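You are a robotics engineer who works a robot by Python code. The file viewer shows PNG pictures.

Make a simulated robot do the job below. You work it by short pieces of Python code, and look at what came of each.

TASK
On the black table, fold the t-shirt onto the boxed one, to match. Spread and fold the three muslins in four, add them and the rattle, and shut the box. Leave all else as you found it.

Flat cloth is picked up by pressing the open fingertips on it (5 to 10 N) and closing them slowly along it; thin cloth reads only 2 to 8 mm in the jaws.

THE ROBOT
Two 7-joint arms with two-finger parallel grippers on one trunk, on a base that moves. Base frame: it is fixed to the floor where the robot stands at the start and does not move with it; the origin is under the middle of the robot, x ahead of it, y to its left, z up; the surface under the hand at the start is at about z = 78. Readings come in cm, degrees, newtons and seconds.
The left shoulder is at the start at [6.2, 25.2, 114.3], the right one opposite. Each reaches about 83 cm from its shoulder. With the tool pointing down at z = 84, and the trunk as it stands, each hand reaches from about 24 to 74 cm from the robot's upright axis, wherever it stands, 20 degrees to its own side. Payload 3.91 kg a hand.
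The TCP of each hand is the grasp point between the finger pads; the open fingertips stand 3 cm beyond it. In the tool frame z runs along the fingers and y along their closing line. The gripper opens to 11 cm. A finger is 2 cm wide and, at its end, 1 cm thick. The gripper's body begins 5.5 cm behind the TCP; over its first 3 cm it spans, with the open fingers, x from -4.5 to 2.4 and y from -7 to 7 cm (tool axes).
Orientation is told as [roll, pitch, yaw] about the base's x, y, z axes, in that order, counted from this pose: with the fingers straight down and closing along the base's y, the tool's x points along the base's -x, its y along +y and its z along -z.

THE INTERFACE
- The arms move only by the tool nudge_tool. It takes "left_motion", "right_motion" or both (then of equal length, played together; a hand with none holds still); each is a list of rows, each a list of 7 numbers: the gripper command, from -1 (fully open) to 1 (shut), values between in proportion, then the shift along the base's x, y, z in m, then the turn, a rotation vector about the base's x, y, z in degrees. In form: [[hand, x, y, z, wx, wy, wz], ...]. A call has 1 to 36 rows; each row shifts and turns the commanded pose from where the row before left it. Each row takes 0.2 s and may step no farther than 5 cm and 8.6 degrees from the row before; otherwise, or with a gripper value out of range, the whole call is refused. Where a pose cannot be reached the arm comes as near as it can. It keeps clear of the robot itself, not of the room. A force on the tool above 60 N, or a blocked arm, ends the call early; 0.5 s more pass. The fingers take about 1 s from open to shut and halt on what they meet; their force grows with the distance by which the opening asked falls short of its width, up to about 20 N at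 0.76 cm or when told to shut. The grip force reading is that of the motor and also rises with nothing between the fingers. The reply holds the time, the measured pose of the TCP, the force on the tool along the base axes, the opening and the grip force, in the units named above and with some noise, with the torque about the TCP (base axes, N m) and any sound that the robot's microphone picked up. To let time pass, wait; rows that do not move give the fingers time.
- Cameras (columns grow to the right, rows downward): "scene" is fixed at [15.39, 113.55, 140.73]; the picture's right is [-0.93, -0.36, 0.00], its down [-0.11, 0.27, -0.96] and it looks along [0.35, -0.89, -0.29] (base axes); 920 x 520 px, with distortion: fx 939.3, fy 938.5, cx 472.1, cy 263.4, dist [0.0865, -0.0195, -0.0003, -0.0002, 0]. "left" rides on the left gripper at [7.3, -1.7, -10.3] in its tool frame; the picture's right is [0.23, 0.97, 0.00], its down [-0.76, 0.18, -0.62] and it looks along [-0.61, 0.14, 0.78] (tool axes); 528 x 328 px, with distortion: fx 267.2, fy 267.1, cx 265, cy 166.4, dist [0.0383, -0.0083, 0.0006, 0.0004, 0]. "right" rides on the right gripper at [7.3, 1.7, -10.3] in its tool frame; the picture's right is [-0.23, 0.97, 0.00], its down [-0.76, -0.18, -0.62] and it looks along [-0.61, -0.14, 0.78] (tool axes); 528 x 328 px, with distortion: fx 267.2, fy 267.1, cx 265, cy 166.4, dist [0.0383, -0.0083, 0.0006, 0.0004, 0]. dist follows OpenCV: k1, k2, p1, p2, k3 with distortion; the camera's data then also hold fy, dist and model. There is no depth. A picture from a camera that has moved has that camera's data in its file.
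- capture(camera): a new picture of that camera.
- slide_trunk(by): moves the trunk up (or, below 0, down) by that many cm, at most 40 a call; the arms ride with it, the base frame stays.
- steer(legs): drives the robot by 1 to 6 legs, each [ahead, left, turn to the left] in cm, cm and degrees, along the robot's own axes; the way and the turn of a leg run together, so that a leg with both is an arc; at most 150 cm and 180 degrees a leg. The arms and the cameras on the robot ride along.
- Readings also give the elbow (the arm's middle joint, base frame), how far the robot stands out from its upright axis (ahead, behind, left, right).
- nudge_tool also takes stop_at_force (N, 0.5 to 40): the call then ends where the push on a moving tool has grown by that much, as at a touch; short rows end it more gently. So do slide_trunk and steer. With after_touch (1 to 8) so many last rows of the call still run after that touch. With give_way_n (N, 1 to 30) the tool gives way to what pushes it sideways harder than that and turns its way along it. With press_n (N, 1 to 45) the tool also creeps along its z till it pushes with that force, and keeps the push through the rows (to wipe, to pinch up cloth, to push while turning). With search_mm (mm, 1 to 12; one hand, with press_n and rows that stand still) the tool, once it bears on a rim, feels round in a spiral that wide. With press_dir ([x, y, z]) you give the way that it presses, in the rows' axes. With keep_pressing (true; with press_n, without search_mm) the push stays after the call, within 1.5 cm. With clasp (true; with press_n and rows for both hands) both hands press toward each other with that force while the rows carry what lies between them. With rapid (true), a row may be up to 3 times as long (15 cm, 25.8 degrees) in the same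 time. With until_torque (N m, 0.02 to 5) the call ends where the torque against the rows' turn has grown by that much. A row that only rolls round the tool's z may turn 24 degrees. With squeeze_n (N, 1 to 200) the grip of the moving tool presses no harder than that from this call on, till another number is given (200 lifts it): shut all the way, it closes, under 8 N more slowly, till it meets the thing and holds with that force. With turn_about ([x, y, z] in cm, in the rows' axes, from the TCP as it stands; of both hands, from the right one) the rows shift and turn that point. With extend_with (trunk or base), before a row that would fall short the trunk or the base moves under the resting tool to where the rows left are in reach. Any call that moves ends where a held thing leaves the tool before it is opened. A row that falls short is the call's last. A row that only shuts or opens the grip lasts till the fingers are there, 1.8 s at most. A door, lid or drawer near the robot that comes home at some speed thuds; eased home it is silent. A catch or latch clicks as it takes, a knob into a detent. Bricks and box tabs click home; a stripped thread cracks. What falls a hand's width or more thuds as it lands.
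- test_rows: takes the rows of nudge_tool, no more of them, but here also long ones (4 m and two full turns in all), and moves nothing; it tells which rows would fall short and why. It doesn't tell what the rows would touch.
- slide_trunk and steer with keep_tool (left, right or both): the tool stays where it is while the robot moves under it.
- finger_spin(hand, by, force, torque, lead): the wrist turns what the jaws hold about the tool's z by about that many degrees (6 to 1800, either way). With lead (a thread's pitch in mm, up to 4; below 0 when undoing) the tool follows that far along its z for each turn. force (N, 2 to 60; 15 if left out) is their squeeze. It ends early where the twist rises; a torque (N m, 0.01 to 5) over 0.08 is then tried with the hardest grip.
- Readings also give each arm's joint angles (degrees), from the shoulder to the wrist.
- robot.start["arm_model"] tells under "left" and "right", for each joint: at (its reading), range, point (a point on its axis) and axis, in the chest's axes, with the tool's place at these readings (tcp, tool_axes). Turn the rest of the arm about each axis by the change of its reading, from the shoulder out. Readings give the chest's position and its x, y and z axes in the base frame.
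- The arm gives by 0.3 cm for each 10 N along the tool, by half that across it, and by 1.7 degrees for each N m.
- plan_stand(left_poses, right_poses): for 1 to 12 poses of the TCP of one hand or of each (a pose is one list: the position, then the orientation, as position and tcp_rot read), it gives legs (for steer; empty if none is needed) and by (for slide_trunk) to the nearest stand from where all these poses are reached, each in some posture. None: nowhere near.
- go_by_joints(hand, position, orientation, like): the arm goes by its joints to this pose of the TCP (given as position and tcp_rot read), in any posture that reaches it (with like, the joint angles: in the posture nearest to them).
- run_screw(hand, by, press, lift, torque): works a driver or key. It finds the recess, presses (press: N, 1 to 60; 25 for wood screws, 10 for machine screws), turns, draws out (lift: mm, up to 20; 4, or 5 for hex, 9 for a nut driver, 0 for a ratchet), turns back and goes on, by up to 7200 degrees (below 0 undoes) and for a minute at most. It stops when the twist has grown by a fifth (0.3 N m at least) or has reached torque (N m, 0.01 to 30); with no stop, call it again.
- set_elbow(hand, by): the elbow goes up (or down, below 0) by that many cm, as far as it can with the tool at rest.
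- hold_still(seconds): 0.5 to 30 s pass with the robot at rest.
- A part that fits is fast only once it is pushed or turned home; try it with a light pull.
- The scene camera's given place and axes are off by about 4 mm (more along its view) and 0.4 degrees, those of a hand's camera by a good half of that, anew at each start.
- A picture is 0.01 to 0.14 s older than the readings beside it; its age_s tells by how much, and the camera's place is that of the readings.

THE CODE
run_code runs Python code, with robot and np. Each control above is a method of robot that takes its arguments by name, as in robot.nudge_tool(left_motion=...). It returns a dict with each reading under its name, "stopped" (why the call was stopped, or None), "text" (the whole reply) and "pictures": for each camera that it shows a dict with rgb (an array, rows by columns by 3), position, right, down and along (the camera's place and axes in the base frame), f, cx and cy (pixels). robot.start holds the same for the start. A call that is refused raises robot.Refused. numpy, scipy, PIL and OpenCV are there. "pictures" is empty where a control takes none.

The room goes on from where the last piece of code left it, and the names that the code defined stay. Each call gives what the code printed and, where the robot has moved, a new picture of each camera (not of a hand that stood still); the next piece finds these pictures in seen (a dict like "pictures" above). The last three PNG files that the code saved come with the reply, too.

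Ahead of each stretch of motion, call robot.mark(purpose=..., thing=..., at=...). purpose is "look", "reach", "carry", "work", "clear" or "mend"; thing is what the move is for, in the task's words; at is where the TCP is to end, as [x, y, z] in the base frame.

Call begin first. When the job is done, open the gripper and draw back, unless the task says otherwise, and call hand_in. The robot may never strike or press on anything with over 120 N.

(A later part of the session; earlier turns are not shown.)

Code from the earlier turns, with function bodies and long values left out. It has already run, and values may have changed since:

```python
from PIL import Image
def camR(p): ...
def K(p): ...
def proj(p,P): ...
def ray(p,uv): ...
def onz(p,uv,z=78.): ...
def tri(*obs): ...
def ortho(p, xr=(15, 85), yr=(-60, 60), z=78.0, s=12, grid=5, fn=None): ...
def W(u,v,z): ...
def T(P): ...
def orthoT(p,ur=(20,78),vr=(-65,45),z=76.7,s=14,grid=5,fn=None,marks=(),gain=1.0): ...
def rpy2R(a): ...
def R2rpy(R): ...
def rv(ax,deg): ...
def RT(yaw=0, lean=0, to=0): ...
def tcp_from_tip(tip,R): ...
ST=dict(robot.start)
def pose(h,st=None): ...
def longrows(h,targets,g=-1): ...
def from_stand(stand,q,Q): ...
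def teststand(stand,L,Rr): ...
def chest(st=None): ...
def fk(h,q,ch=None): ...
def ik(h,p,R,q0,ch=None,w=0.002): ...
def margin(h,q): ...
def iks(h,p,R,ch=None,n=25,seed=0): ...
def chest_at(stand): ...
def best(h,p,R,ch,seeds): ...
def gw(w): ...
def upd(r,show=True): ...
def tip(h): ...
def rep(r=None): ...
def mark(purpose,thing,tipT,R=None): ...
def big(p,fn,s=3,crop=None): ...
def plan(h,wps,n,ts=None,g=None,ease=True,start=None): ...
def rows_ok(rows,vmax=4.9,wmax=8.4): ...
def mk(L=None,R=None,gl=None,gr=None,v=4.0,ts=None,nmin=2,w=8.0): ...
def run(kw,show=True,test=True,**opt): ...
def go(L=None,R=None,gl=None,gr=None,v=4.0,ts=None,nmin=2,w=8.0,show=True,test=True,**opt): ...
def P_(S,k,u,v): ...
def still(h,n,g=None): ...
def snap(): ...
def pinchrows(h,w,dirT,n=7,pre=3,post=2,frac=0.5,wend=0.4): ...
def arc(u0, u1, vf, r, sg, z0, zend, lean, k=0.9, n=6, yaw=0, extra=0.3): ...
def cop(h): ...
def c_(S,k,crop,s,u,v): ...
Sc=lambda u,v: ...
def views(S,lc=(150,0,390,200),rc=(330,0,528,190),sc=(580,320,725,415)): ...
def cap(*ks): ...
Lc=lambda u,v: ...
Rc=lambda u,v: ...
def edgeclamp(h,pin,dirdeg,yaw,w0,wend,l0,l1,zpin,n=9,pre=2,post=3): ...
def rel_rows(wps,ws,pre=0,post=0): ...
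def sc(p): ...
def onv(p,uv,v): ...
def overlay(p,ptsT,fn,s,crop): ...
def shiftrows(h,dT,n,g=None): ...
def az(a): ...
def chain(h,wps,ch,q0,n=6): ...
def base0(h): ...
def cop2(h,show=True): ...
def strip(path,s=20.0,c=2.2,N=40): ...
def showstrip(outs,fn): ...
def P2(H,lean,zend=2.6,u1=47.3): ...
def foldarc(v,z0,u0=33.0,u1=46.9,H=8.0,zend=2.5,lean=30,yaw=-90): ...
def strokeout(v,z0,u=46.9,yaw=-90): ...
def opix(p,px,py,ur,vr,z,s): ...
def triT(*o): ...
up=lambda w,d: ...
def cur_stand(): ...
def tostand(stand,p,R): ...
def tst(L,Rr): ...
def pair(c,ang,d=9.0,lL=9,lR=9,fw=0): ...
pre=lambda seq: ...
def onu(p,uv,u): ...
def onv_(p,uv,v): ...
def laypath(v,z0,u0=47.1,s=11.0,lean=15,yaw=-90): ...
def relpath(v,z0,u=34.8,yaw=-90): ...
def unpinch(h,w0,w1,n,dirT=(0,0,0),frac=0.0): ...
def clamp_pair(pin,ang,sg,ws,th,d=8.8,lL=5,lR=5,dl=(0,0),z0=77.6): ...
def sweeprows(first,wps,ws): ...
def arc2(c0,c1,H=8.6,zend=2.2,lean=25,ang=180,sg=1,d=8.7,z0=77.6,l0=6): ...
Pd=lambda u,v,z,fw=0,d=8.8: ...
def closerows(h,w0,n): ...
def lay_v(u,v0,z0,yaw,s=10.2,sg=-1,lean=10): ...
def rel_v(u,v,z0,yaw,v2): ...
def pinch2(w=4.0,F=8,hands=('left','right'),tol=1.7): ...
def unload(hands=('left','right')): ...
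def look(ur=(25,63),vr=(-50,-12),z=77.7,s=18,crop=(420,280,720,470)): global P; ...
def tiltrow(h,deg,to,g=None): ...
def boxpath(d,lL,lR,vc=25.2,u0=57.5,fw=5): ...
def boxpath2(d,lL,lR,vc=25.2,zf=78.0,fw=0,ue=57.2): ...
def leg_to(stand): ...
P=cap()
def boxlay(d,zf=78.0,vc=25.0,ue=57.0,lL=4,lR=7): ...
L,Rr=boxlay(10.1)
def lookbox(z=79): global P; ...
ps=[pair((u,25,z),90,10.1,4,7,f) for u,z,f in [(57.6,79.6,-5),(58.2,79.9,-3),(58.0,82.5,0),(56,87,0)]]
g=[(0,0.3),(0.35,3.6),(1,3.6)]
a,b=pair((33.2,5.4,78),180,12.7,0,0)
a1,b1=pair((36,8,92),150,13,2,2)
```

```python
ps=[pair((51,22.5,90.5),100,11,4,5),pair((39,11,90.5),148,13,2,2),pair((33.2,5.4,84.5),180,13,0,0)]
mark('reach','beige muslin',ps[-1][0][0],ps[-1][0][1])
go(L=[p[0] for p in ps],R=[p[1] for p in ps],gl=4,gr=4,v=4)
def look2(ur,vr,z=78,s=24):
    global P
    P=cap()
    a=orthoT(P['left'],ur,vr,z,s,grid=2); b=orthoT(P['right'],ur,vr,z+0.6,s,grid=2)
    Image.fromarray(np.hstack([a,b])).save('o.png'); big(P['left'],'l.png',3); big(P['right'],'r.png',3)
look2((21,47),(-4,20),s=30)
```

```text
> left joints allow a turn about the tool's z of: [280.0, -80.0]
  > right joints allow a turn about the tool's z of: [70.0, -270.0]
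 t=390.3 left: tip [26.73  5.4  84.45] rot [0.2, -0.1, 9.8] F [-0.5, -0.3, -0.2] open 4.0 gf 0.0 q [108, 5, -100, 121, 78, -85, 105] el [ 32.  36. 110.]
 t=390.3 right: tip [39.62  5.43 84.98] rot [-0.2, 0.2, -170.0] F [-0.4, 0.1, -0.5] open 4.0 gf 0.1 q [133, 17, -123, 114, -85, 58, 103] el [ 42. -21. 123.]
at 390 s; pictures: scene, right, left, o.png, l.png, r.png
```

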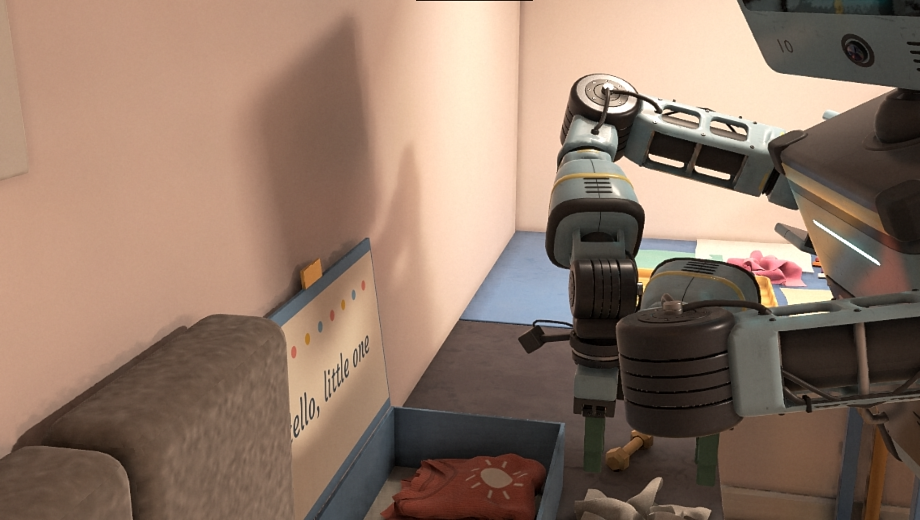

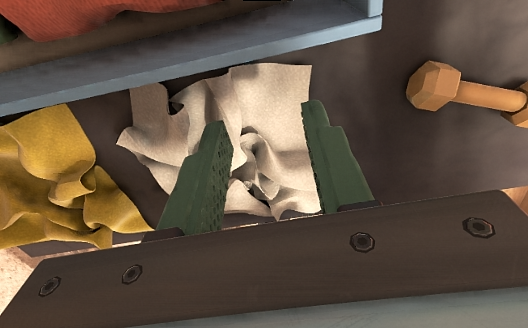

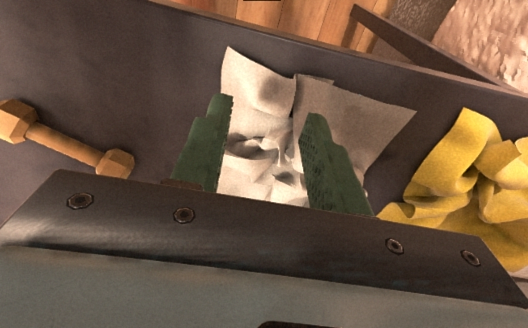

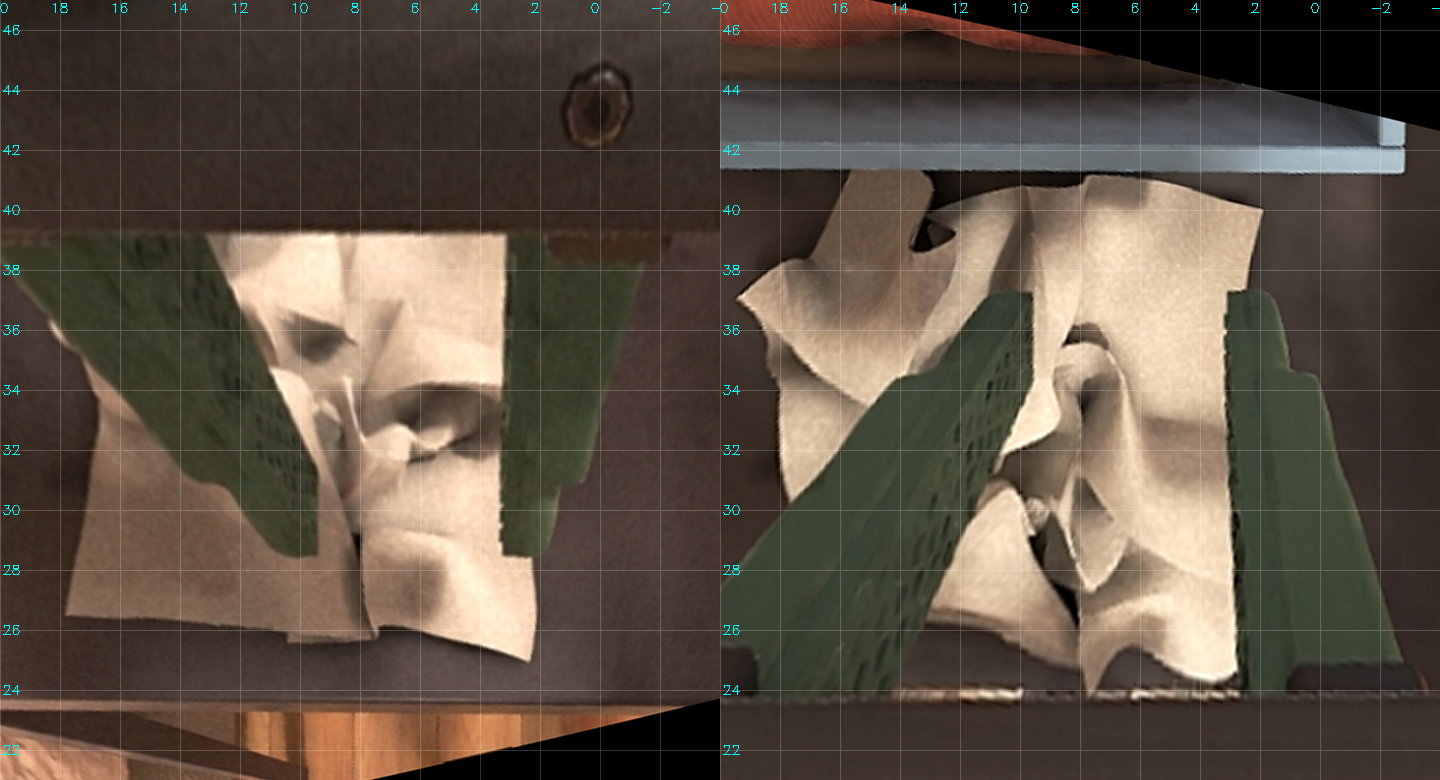

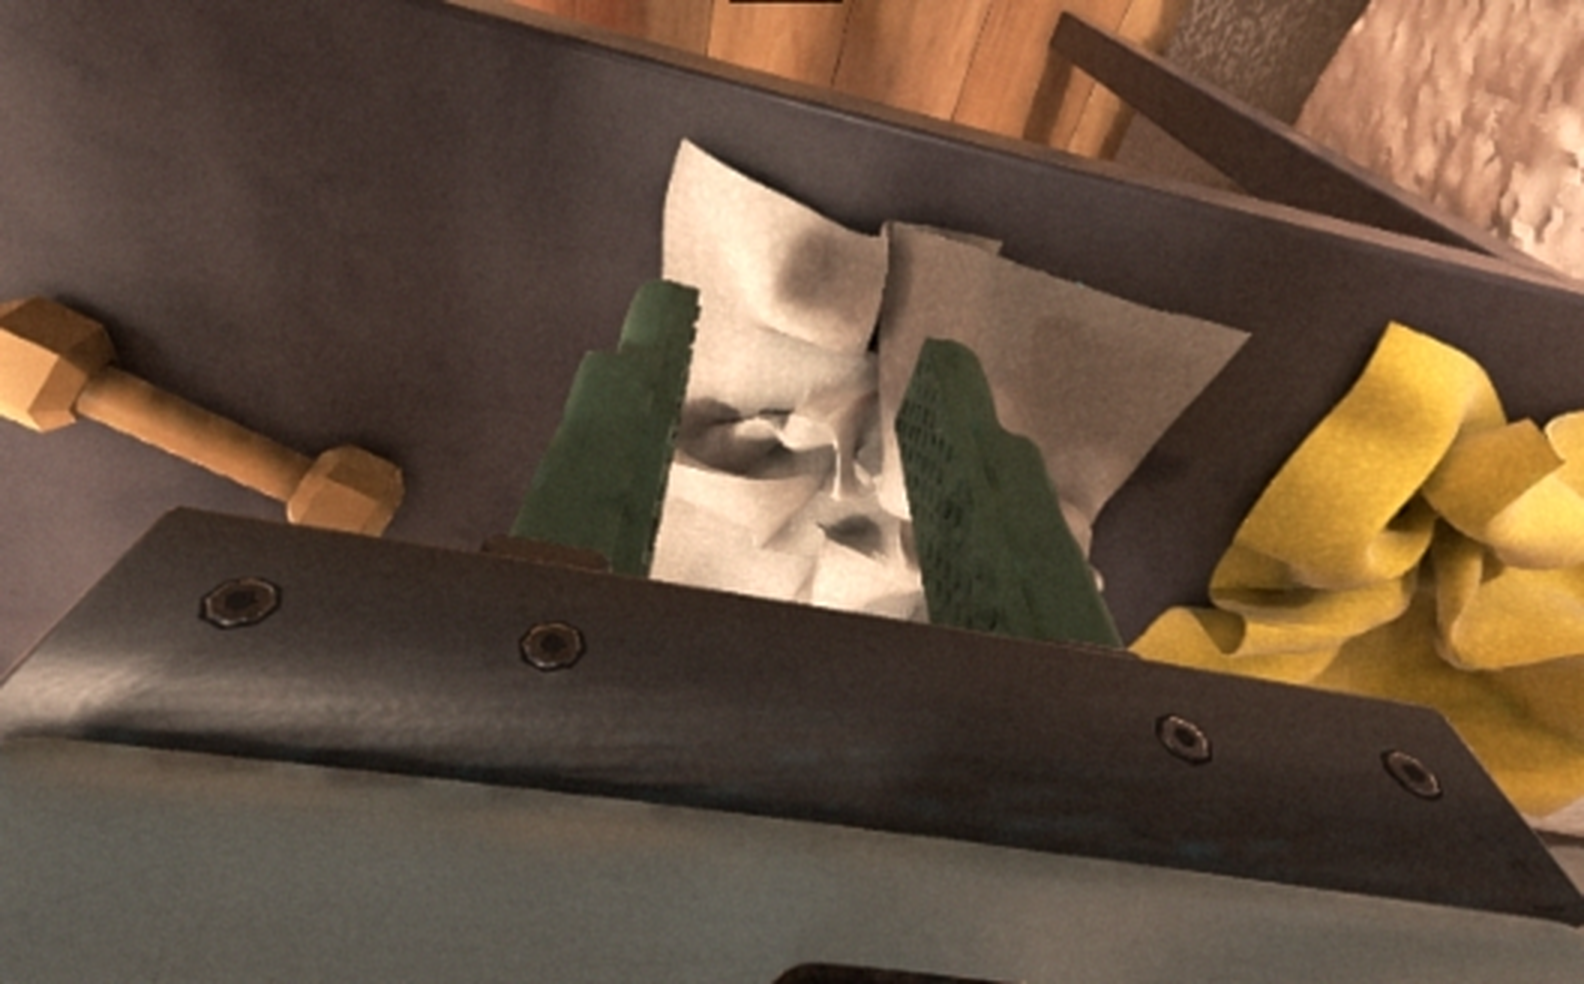

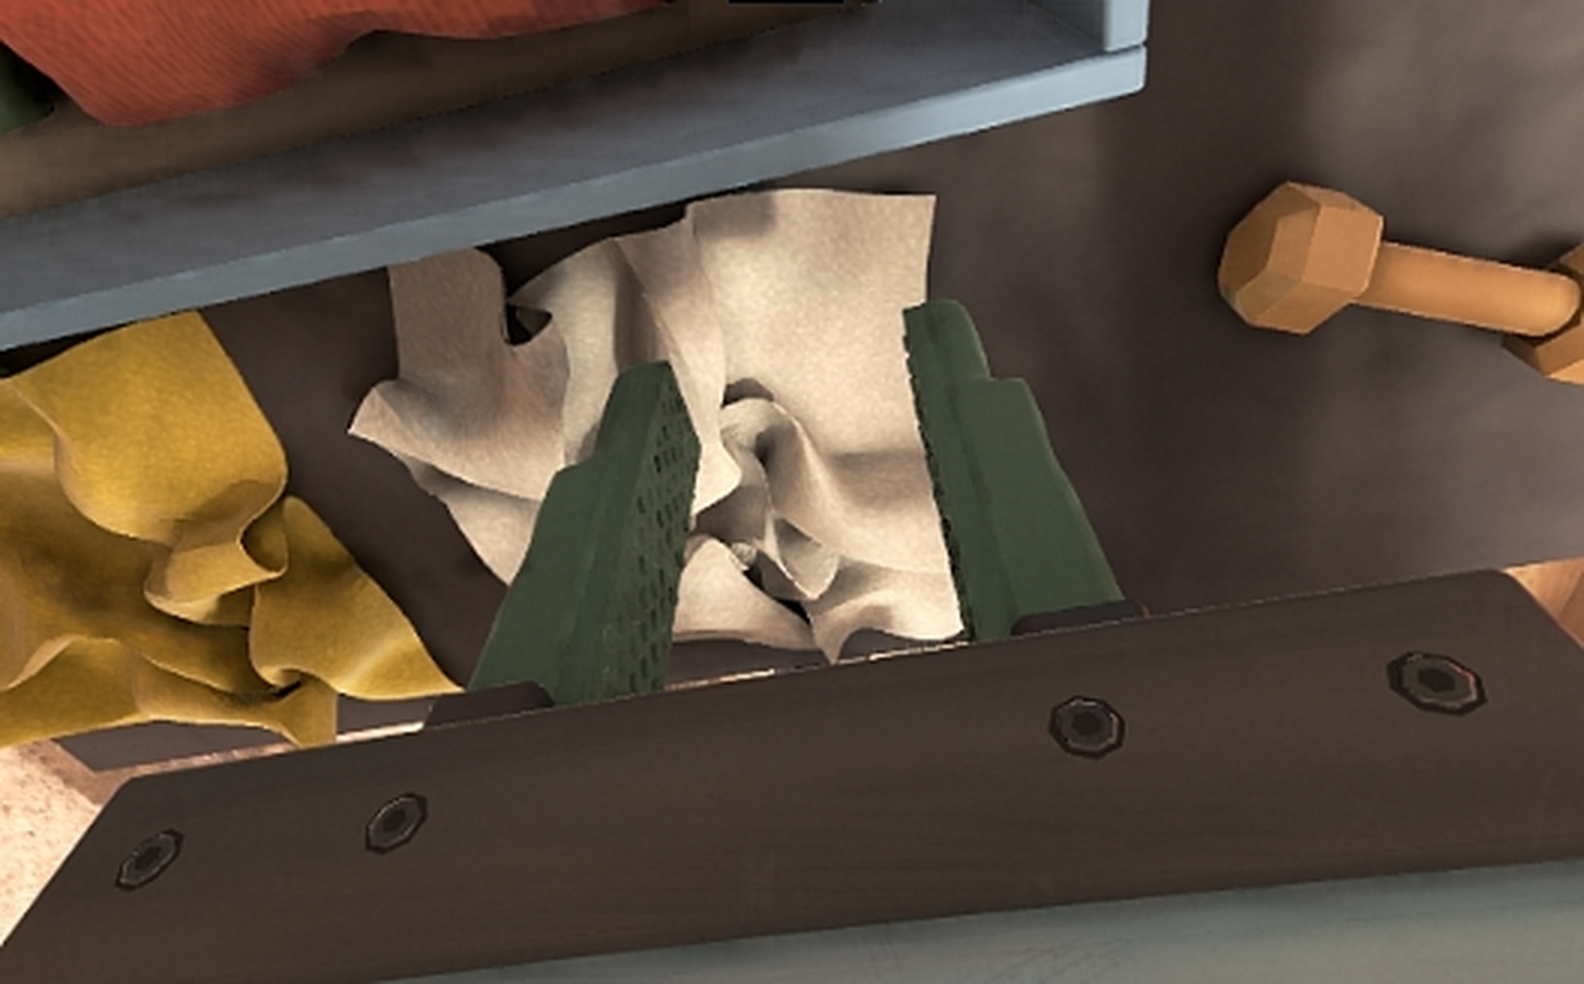

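```python
a=((26.85,4.86,78.5),RT(-12)); b=((39.3,4.8,79.1),RT(-192))
mark('reach','beige muslin',(26.85,4.86,77.7),a[1])
go(L=[up(a,2.5),a],R=[up(b,2.5),b],gl=3.5,gr=3.5,v=2.5,show=False)
ok=pinch2(w=3.5,F=8,tol=1.5)
look2((21,47),(-4,20),s=30)
```

```text
left CoP along tool y (az 78) 1.58 tool x 0.41 F [1.  1.6 8.7] tip [26.79  4.9  77.86]
right CoP along tool y (az -102) -2.16 tool x -0.38 F [-0.6 -1.3 12.8] tip [39.3   4.85 78.27]
at 393 s; pictures: scene, right, left, o.png, l.png, r.png
```

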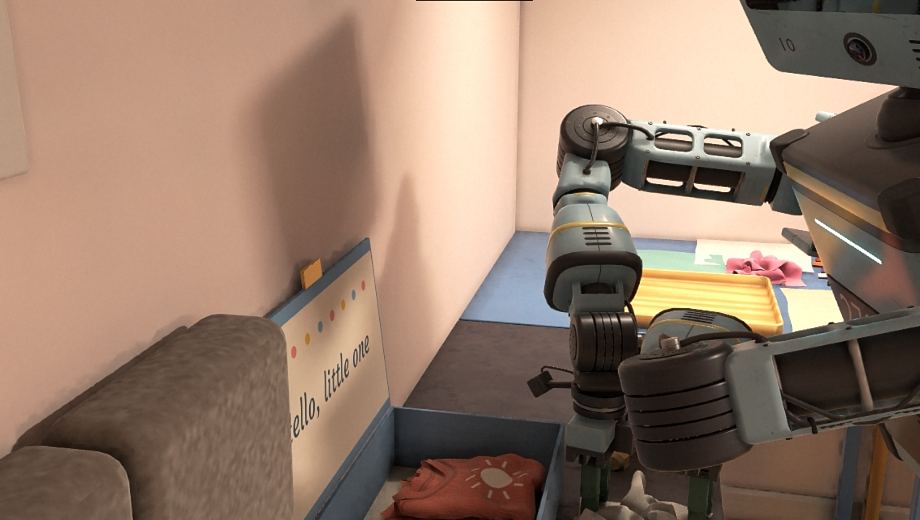

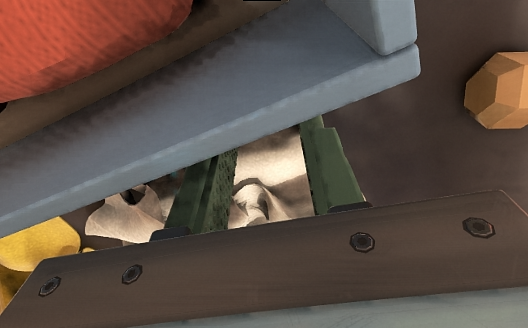

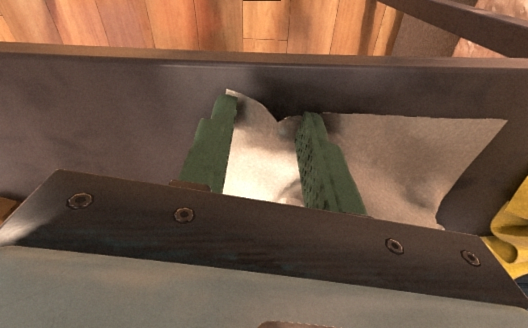

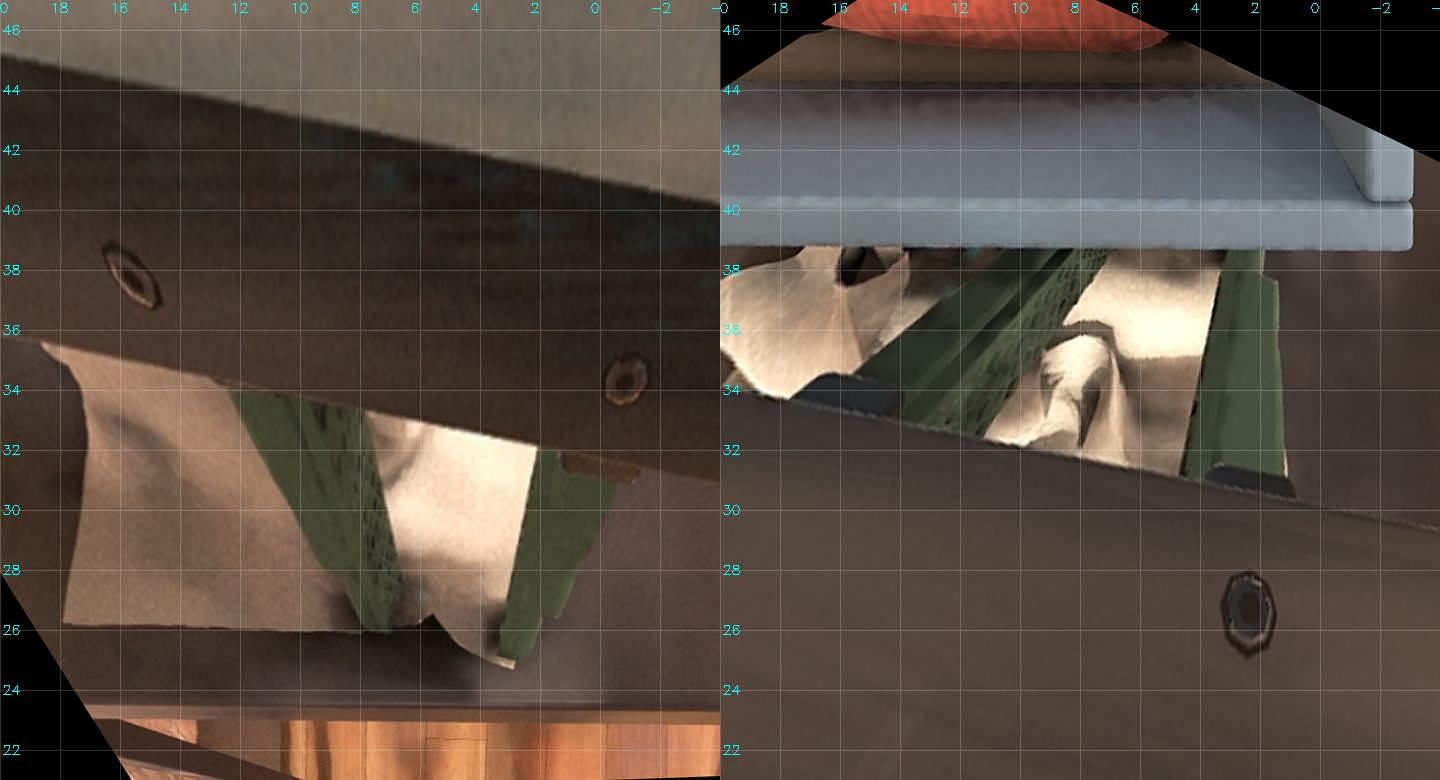

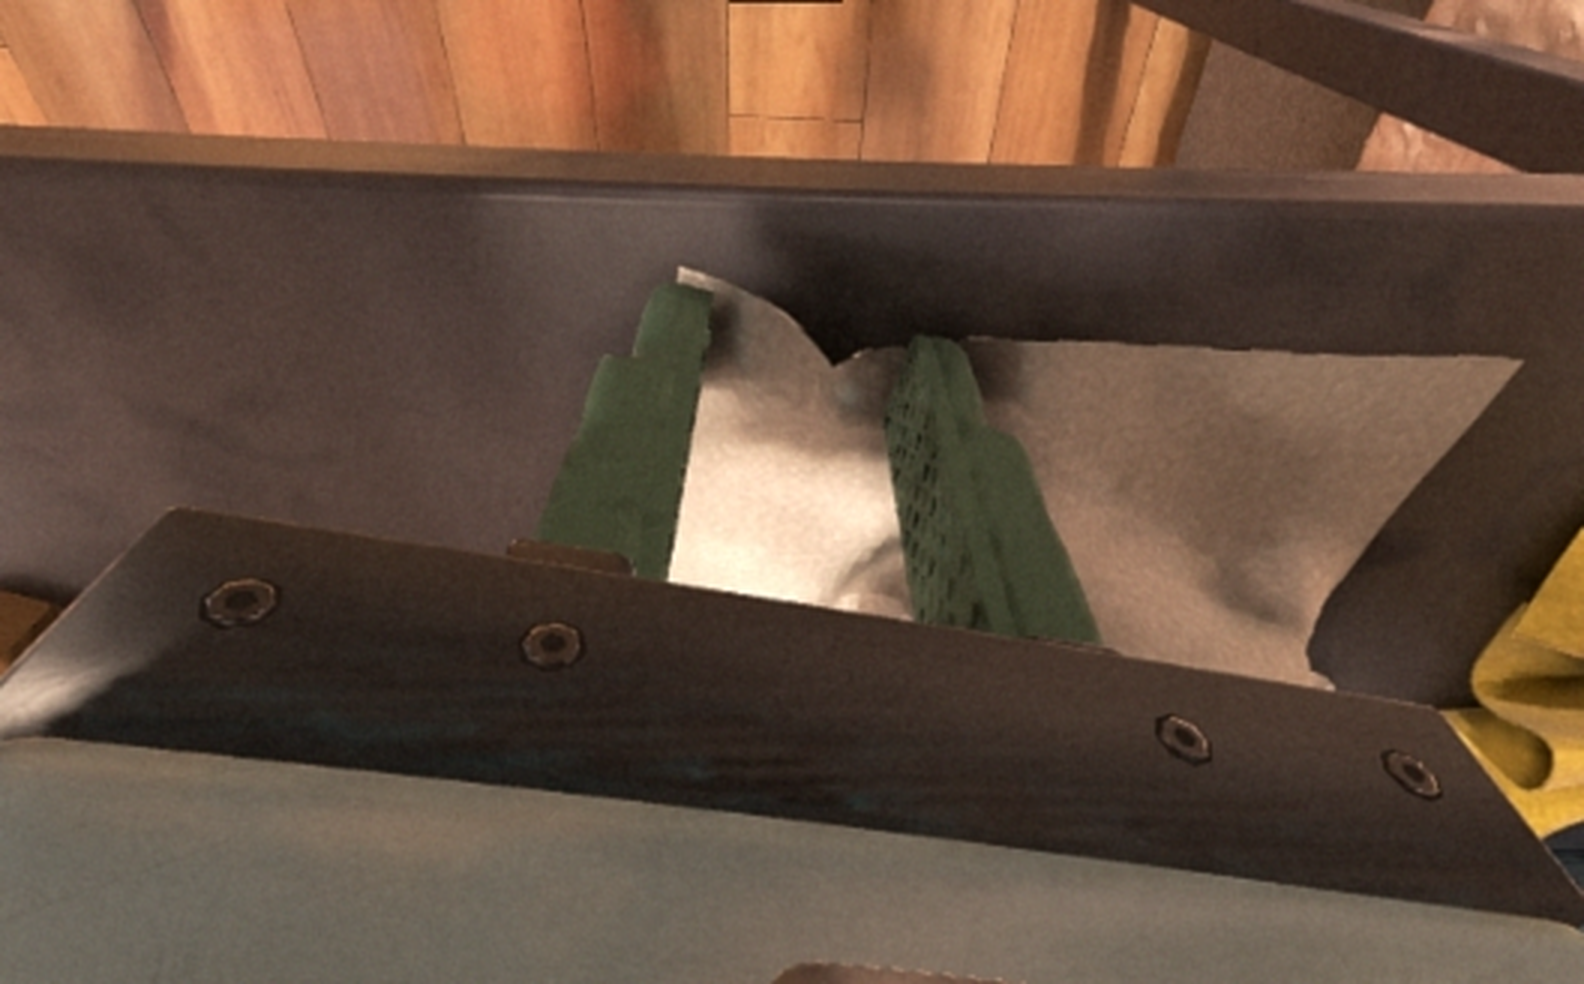

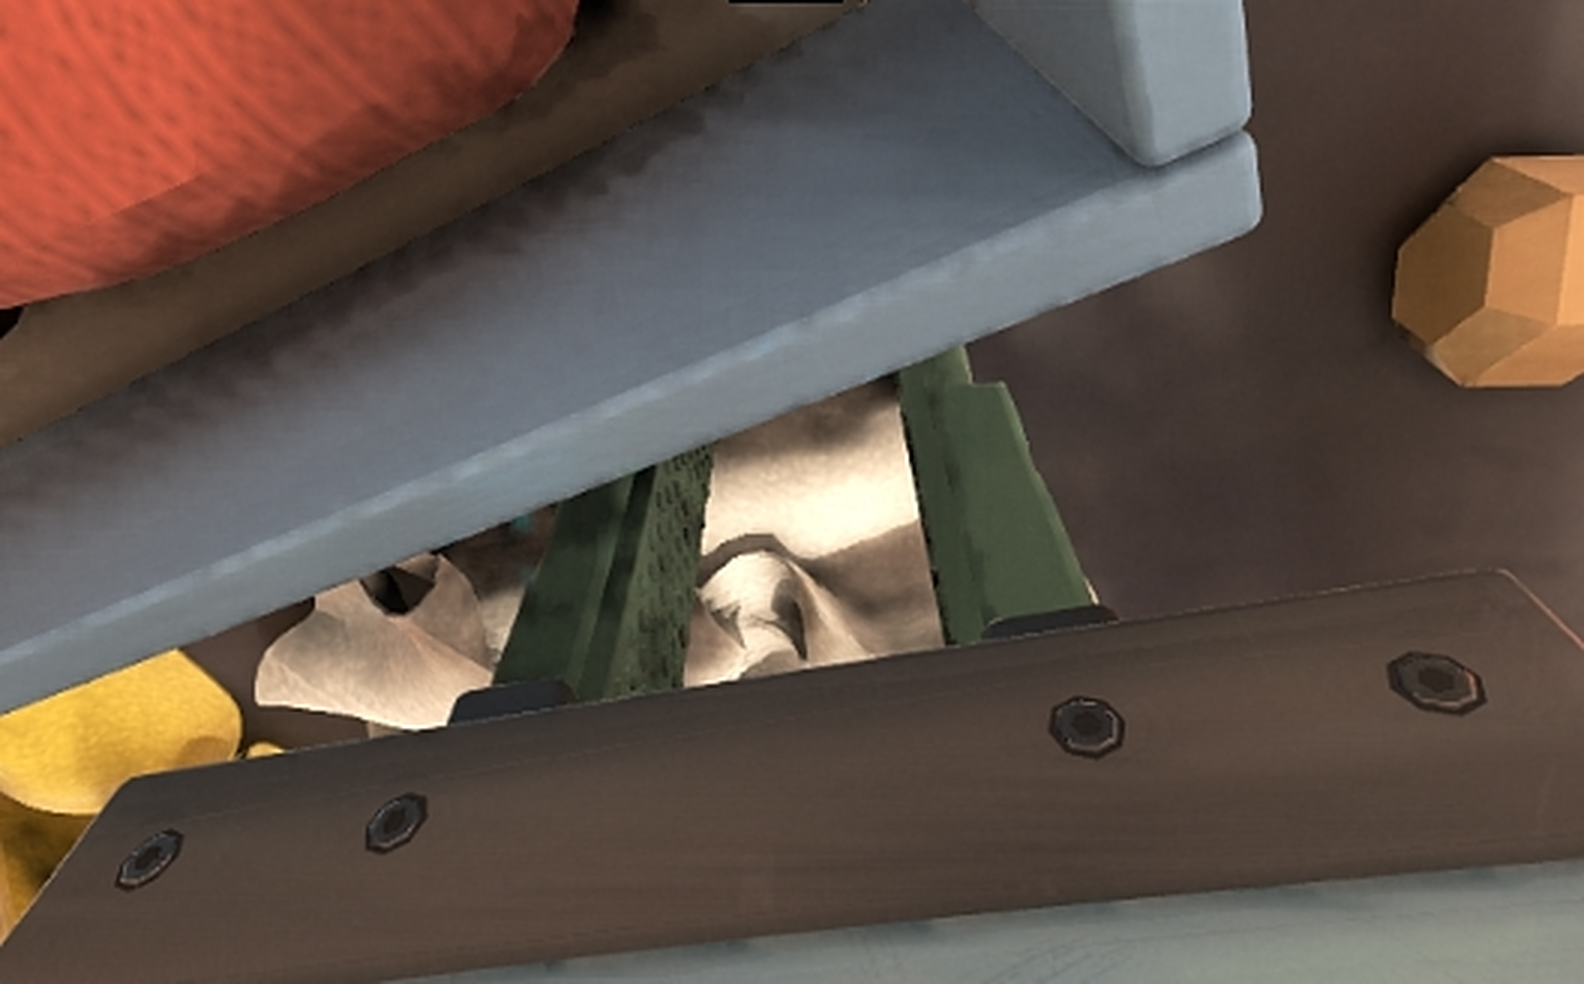

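```python
run({'left_motion':tiltrow('left',2.0,78)+still('left',3),'right_motion':tiltrow('right',0.6,78)+still('right',3)},test=False,press_n=8,keep_pressing=True,show=False)
cs=[cop2('left'),cop2('right')]
def close2(w,F=8,hands=('left','right')):
    run({h+'_motion':unpinch(h,w,1.3,5)+[[1.,0,0,0,0,0,0] for _ in range(2)] for h in hands},test=False,press_n=F,show=False)
    print([(ST[h+'_opening'],ST[h+'_gripper_force'],ST['time']) for h in hands])
    unload(hands)
if max(abs(c) for c in cs)<1.4:
    close2(3.5); look2((21,47),(-4,20),s=30)
```

```text
left CoP along tool y (az 78) -3.24 tool x -0.01 F [-0.4 -0.   7.5] tip [26.81  4.88 77.86]
right CoP along tool y (az -102) -1.48 tool x -0.66 F [-0.  -1.3  7.7] tip [39.3   4.86 78.27]
at 394 s; pictures: scene
```

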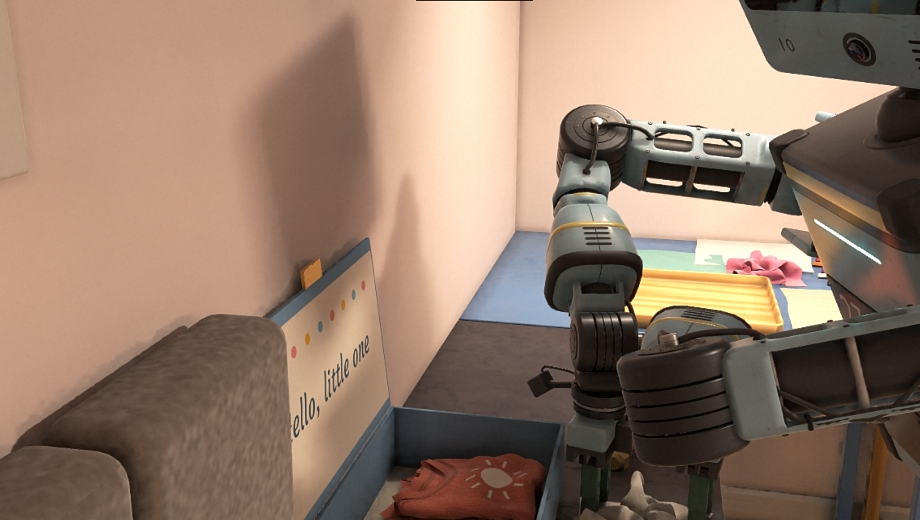

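```python
run({'left_motion':tiltrow('left',-1.1,78)+still('left',2),'right_motion':tiltrow('right',0.35,78)+still('right',2)},test=False,press_n=8,keep_pressing=True,show=False)
cs=[cop2('left'),cop2('right')]
if max(abs(c) for c in cs)<1.6:
    close2(3.5); look2((21,47),(-4,20),s=30)
```

```text
left CoP along tool y (az 78) -0.71 tool x -0.35 F [-0.5 -0.3  6.9] tip [26.81  4.88 77.83]
right CoP along tool y (az -102) -0.54 tool x -0.58 F [ 0.2 -1.3  7.7] tip [39.29  4.87 78.27]
[(0.22, 20.1, 397.1), (0.0, 15.8, 397.1)]
[(0.22, 20.1, np.float64(77.86), 398.0), (0.0, 15.7, np.float64(78.33), 398.0)]
at 398 s; pictures: scene, right, left, o.png, l.png, r.png
```

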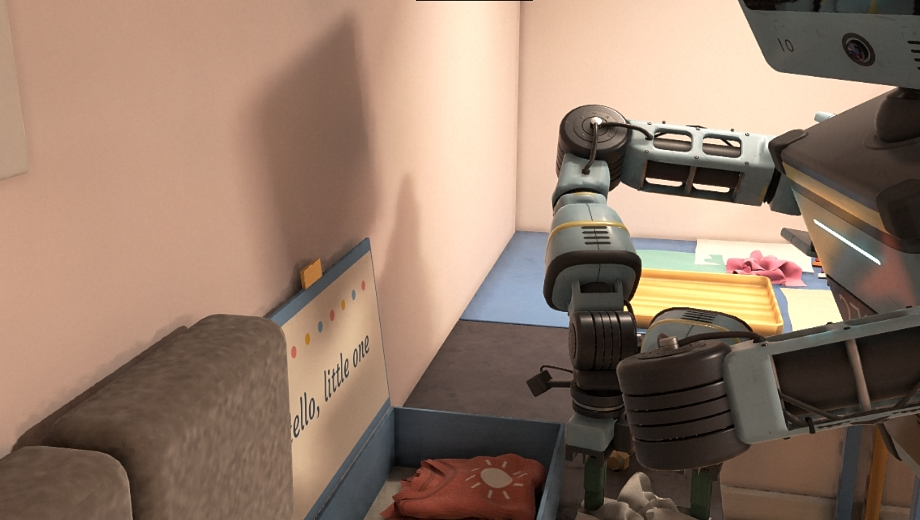

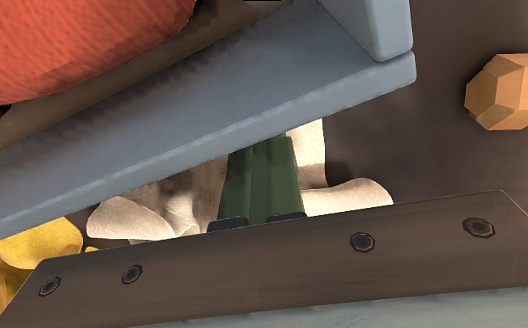

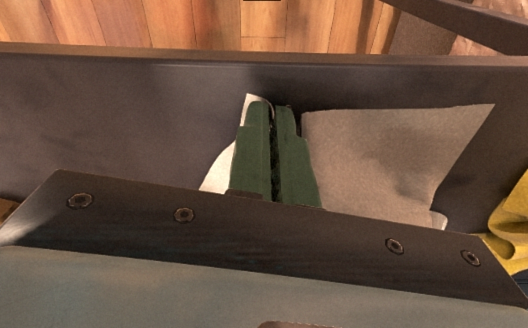

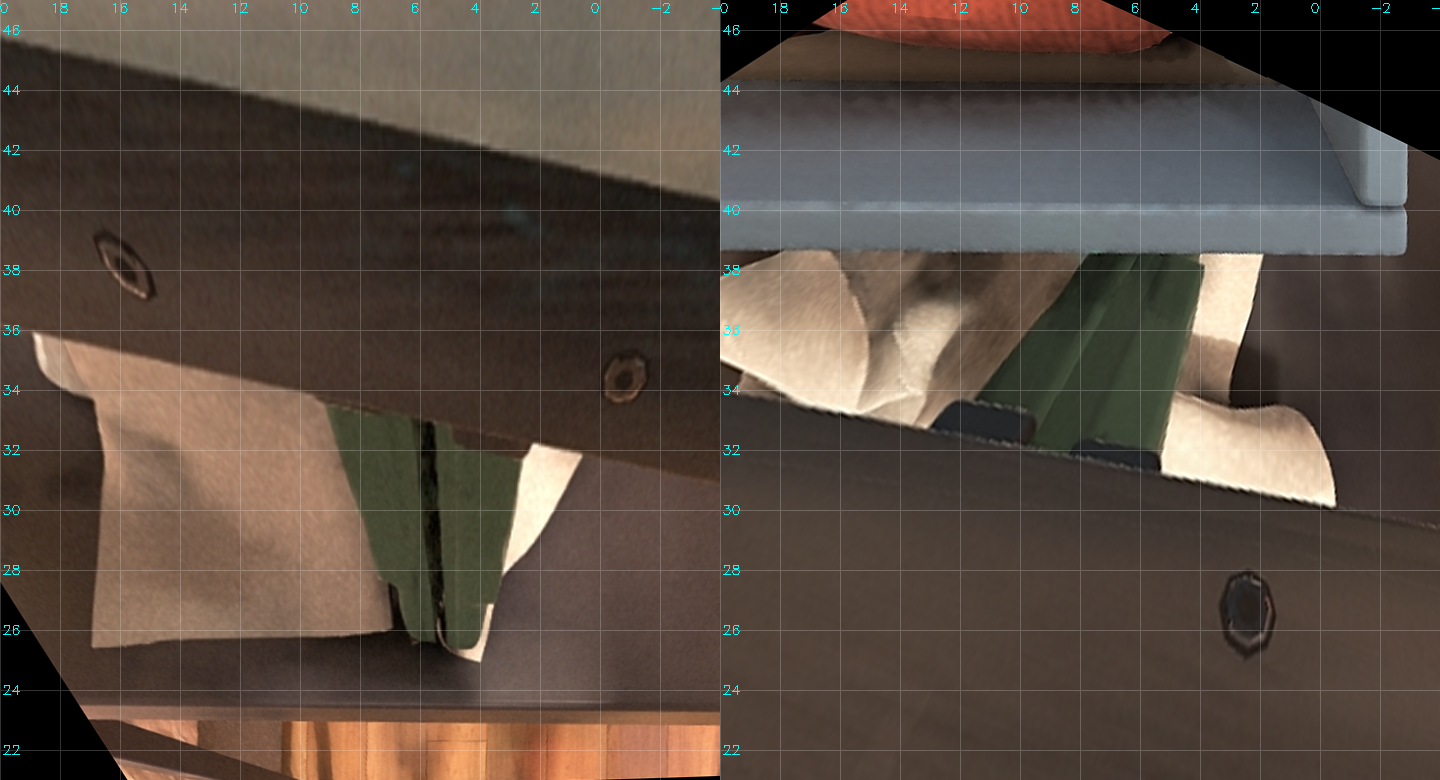

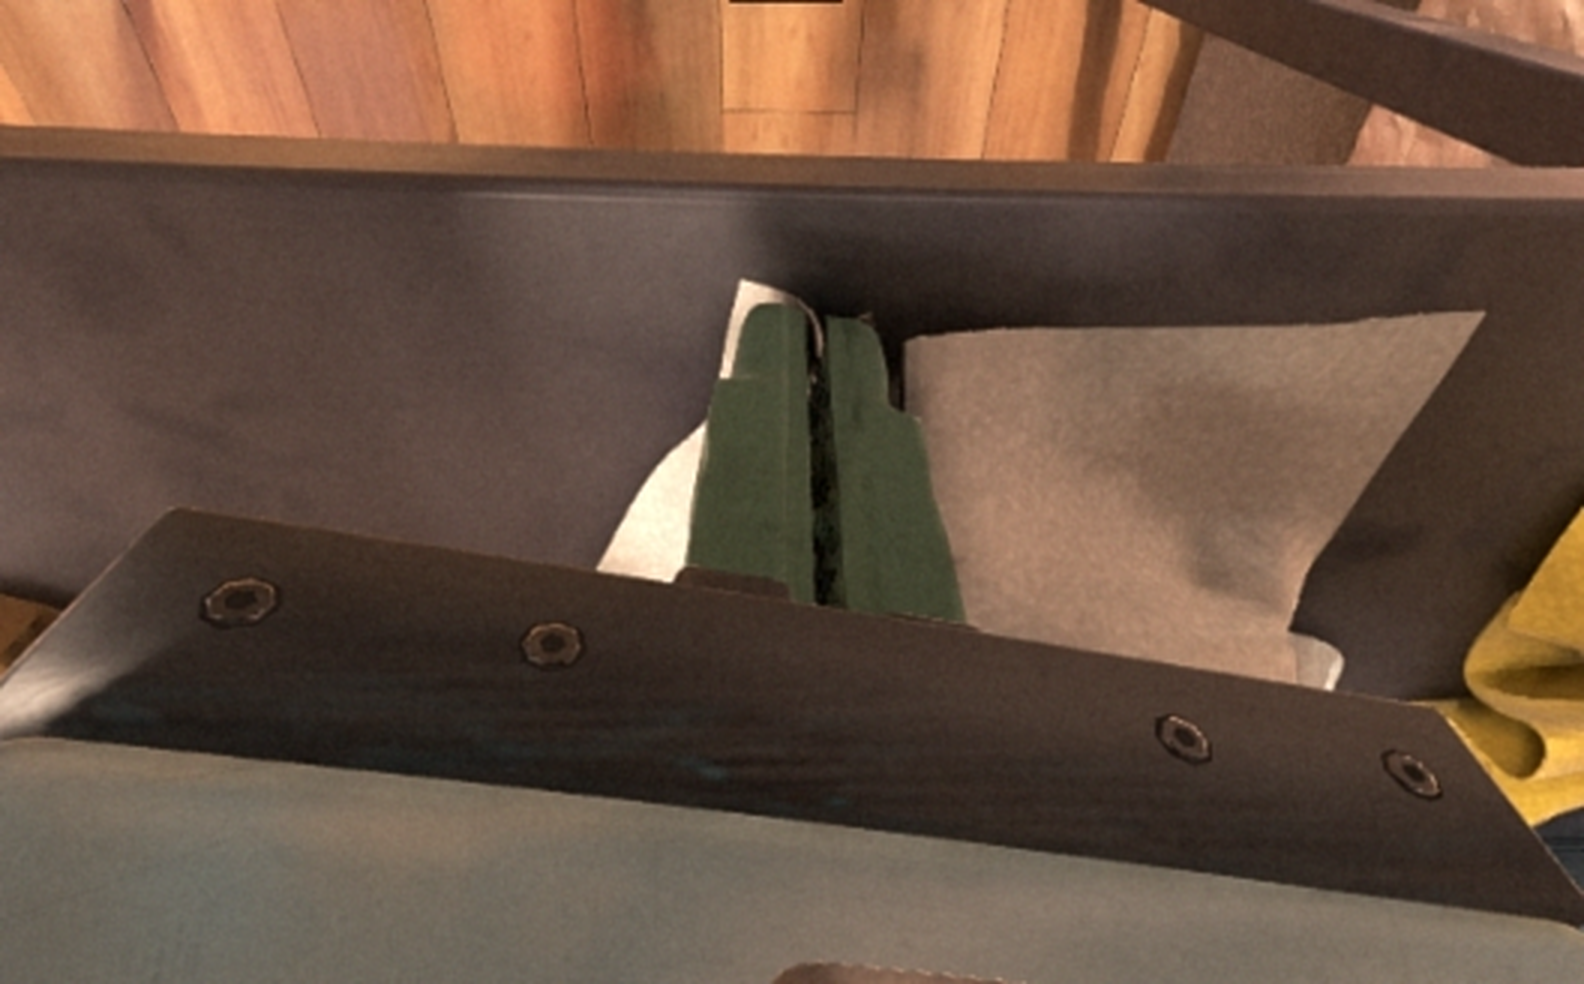

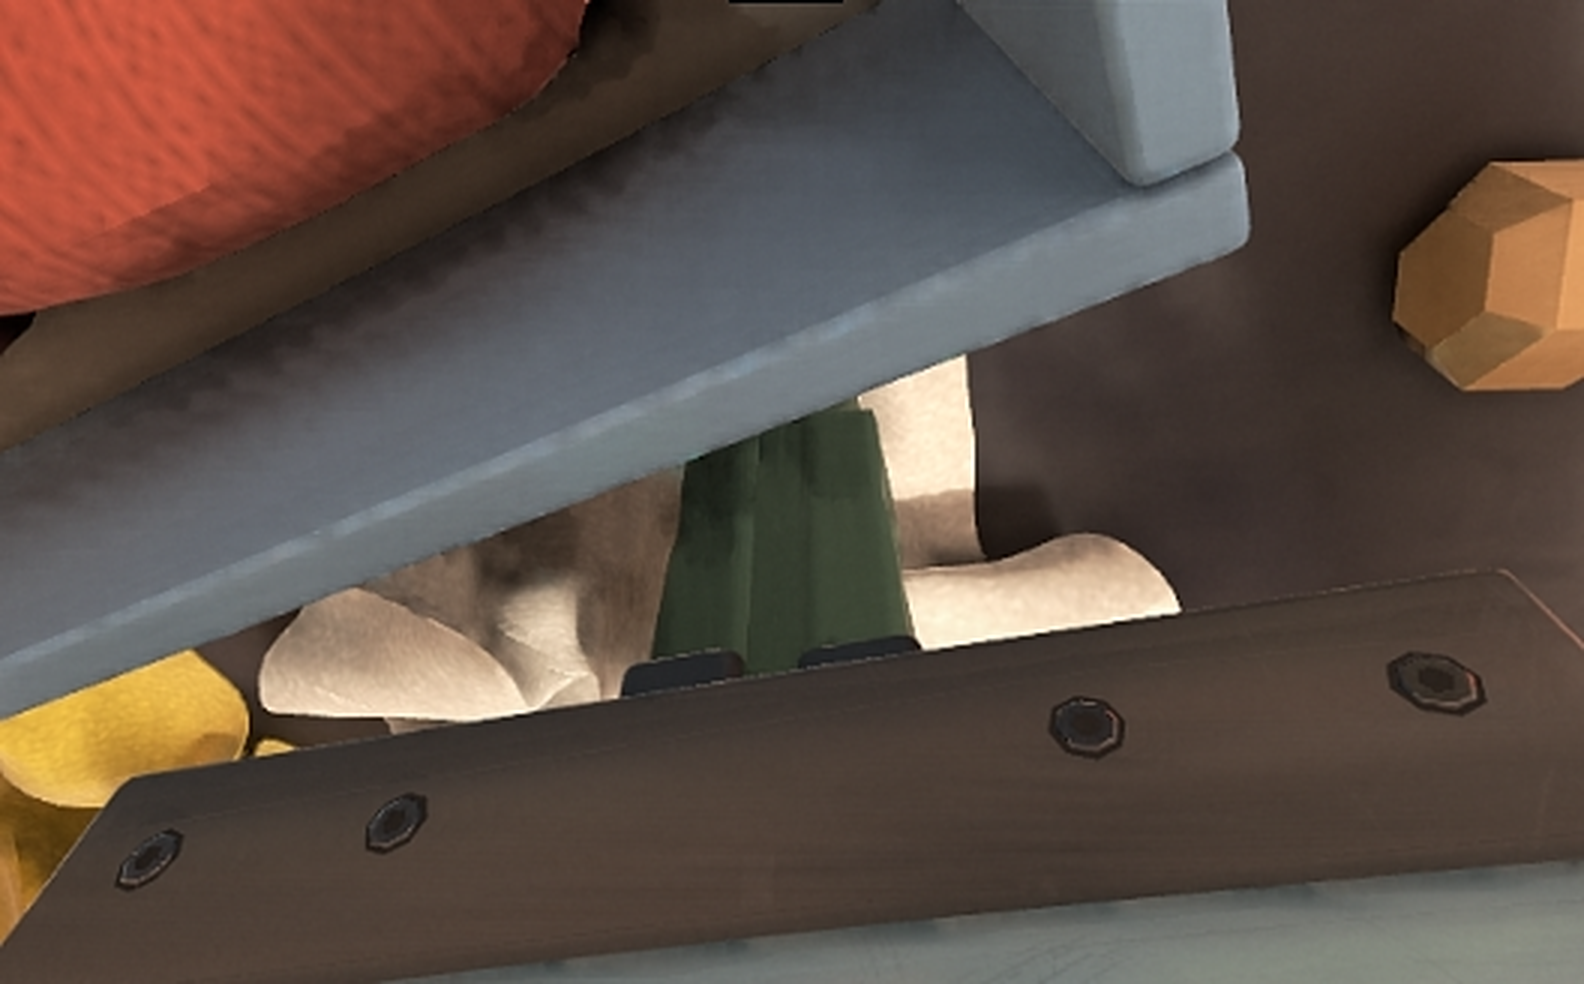

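```python
mark('mend','beige muslin',(38.8,5.0,82),RT(-192))
go(R=[((39.2,4.9,80),RT(-192,0.8,78)),((38.6,5.0,82),RT(-192,0.8,78))],gr=[(0,0),(0.3,0),(0.7,4.4),(1,4.4)],nmin=5,show=False)
P=cap('right','scene')
orthoT(P['right'],(30,44),(-2,14),78.4,60,grid=1,fn='o.png'); big(P['right'],'r.png',3); big(P['scene'],'s.png',8,(560,440,720,520))
```

```text
at 400 s; pictures: scene, right, o.png, r.png, s.png
```

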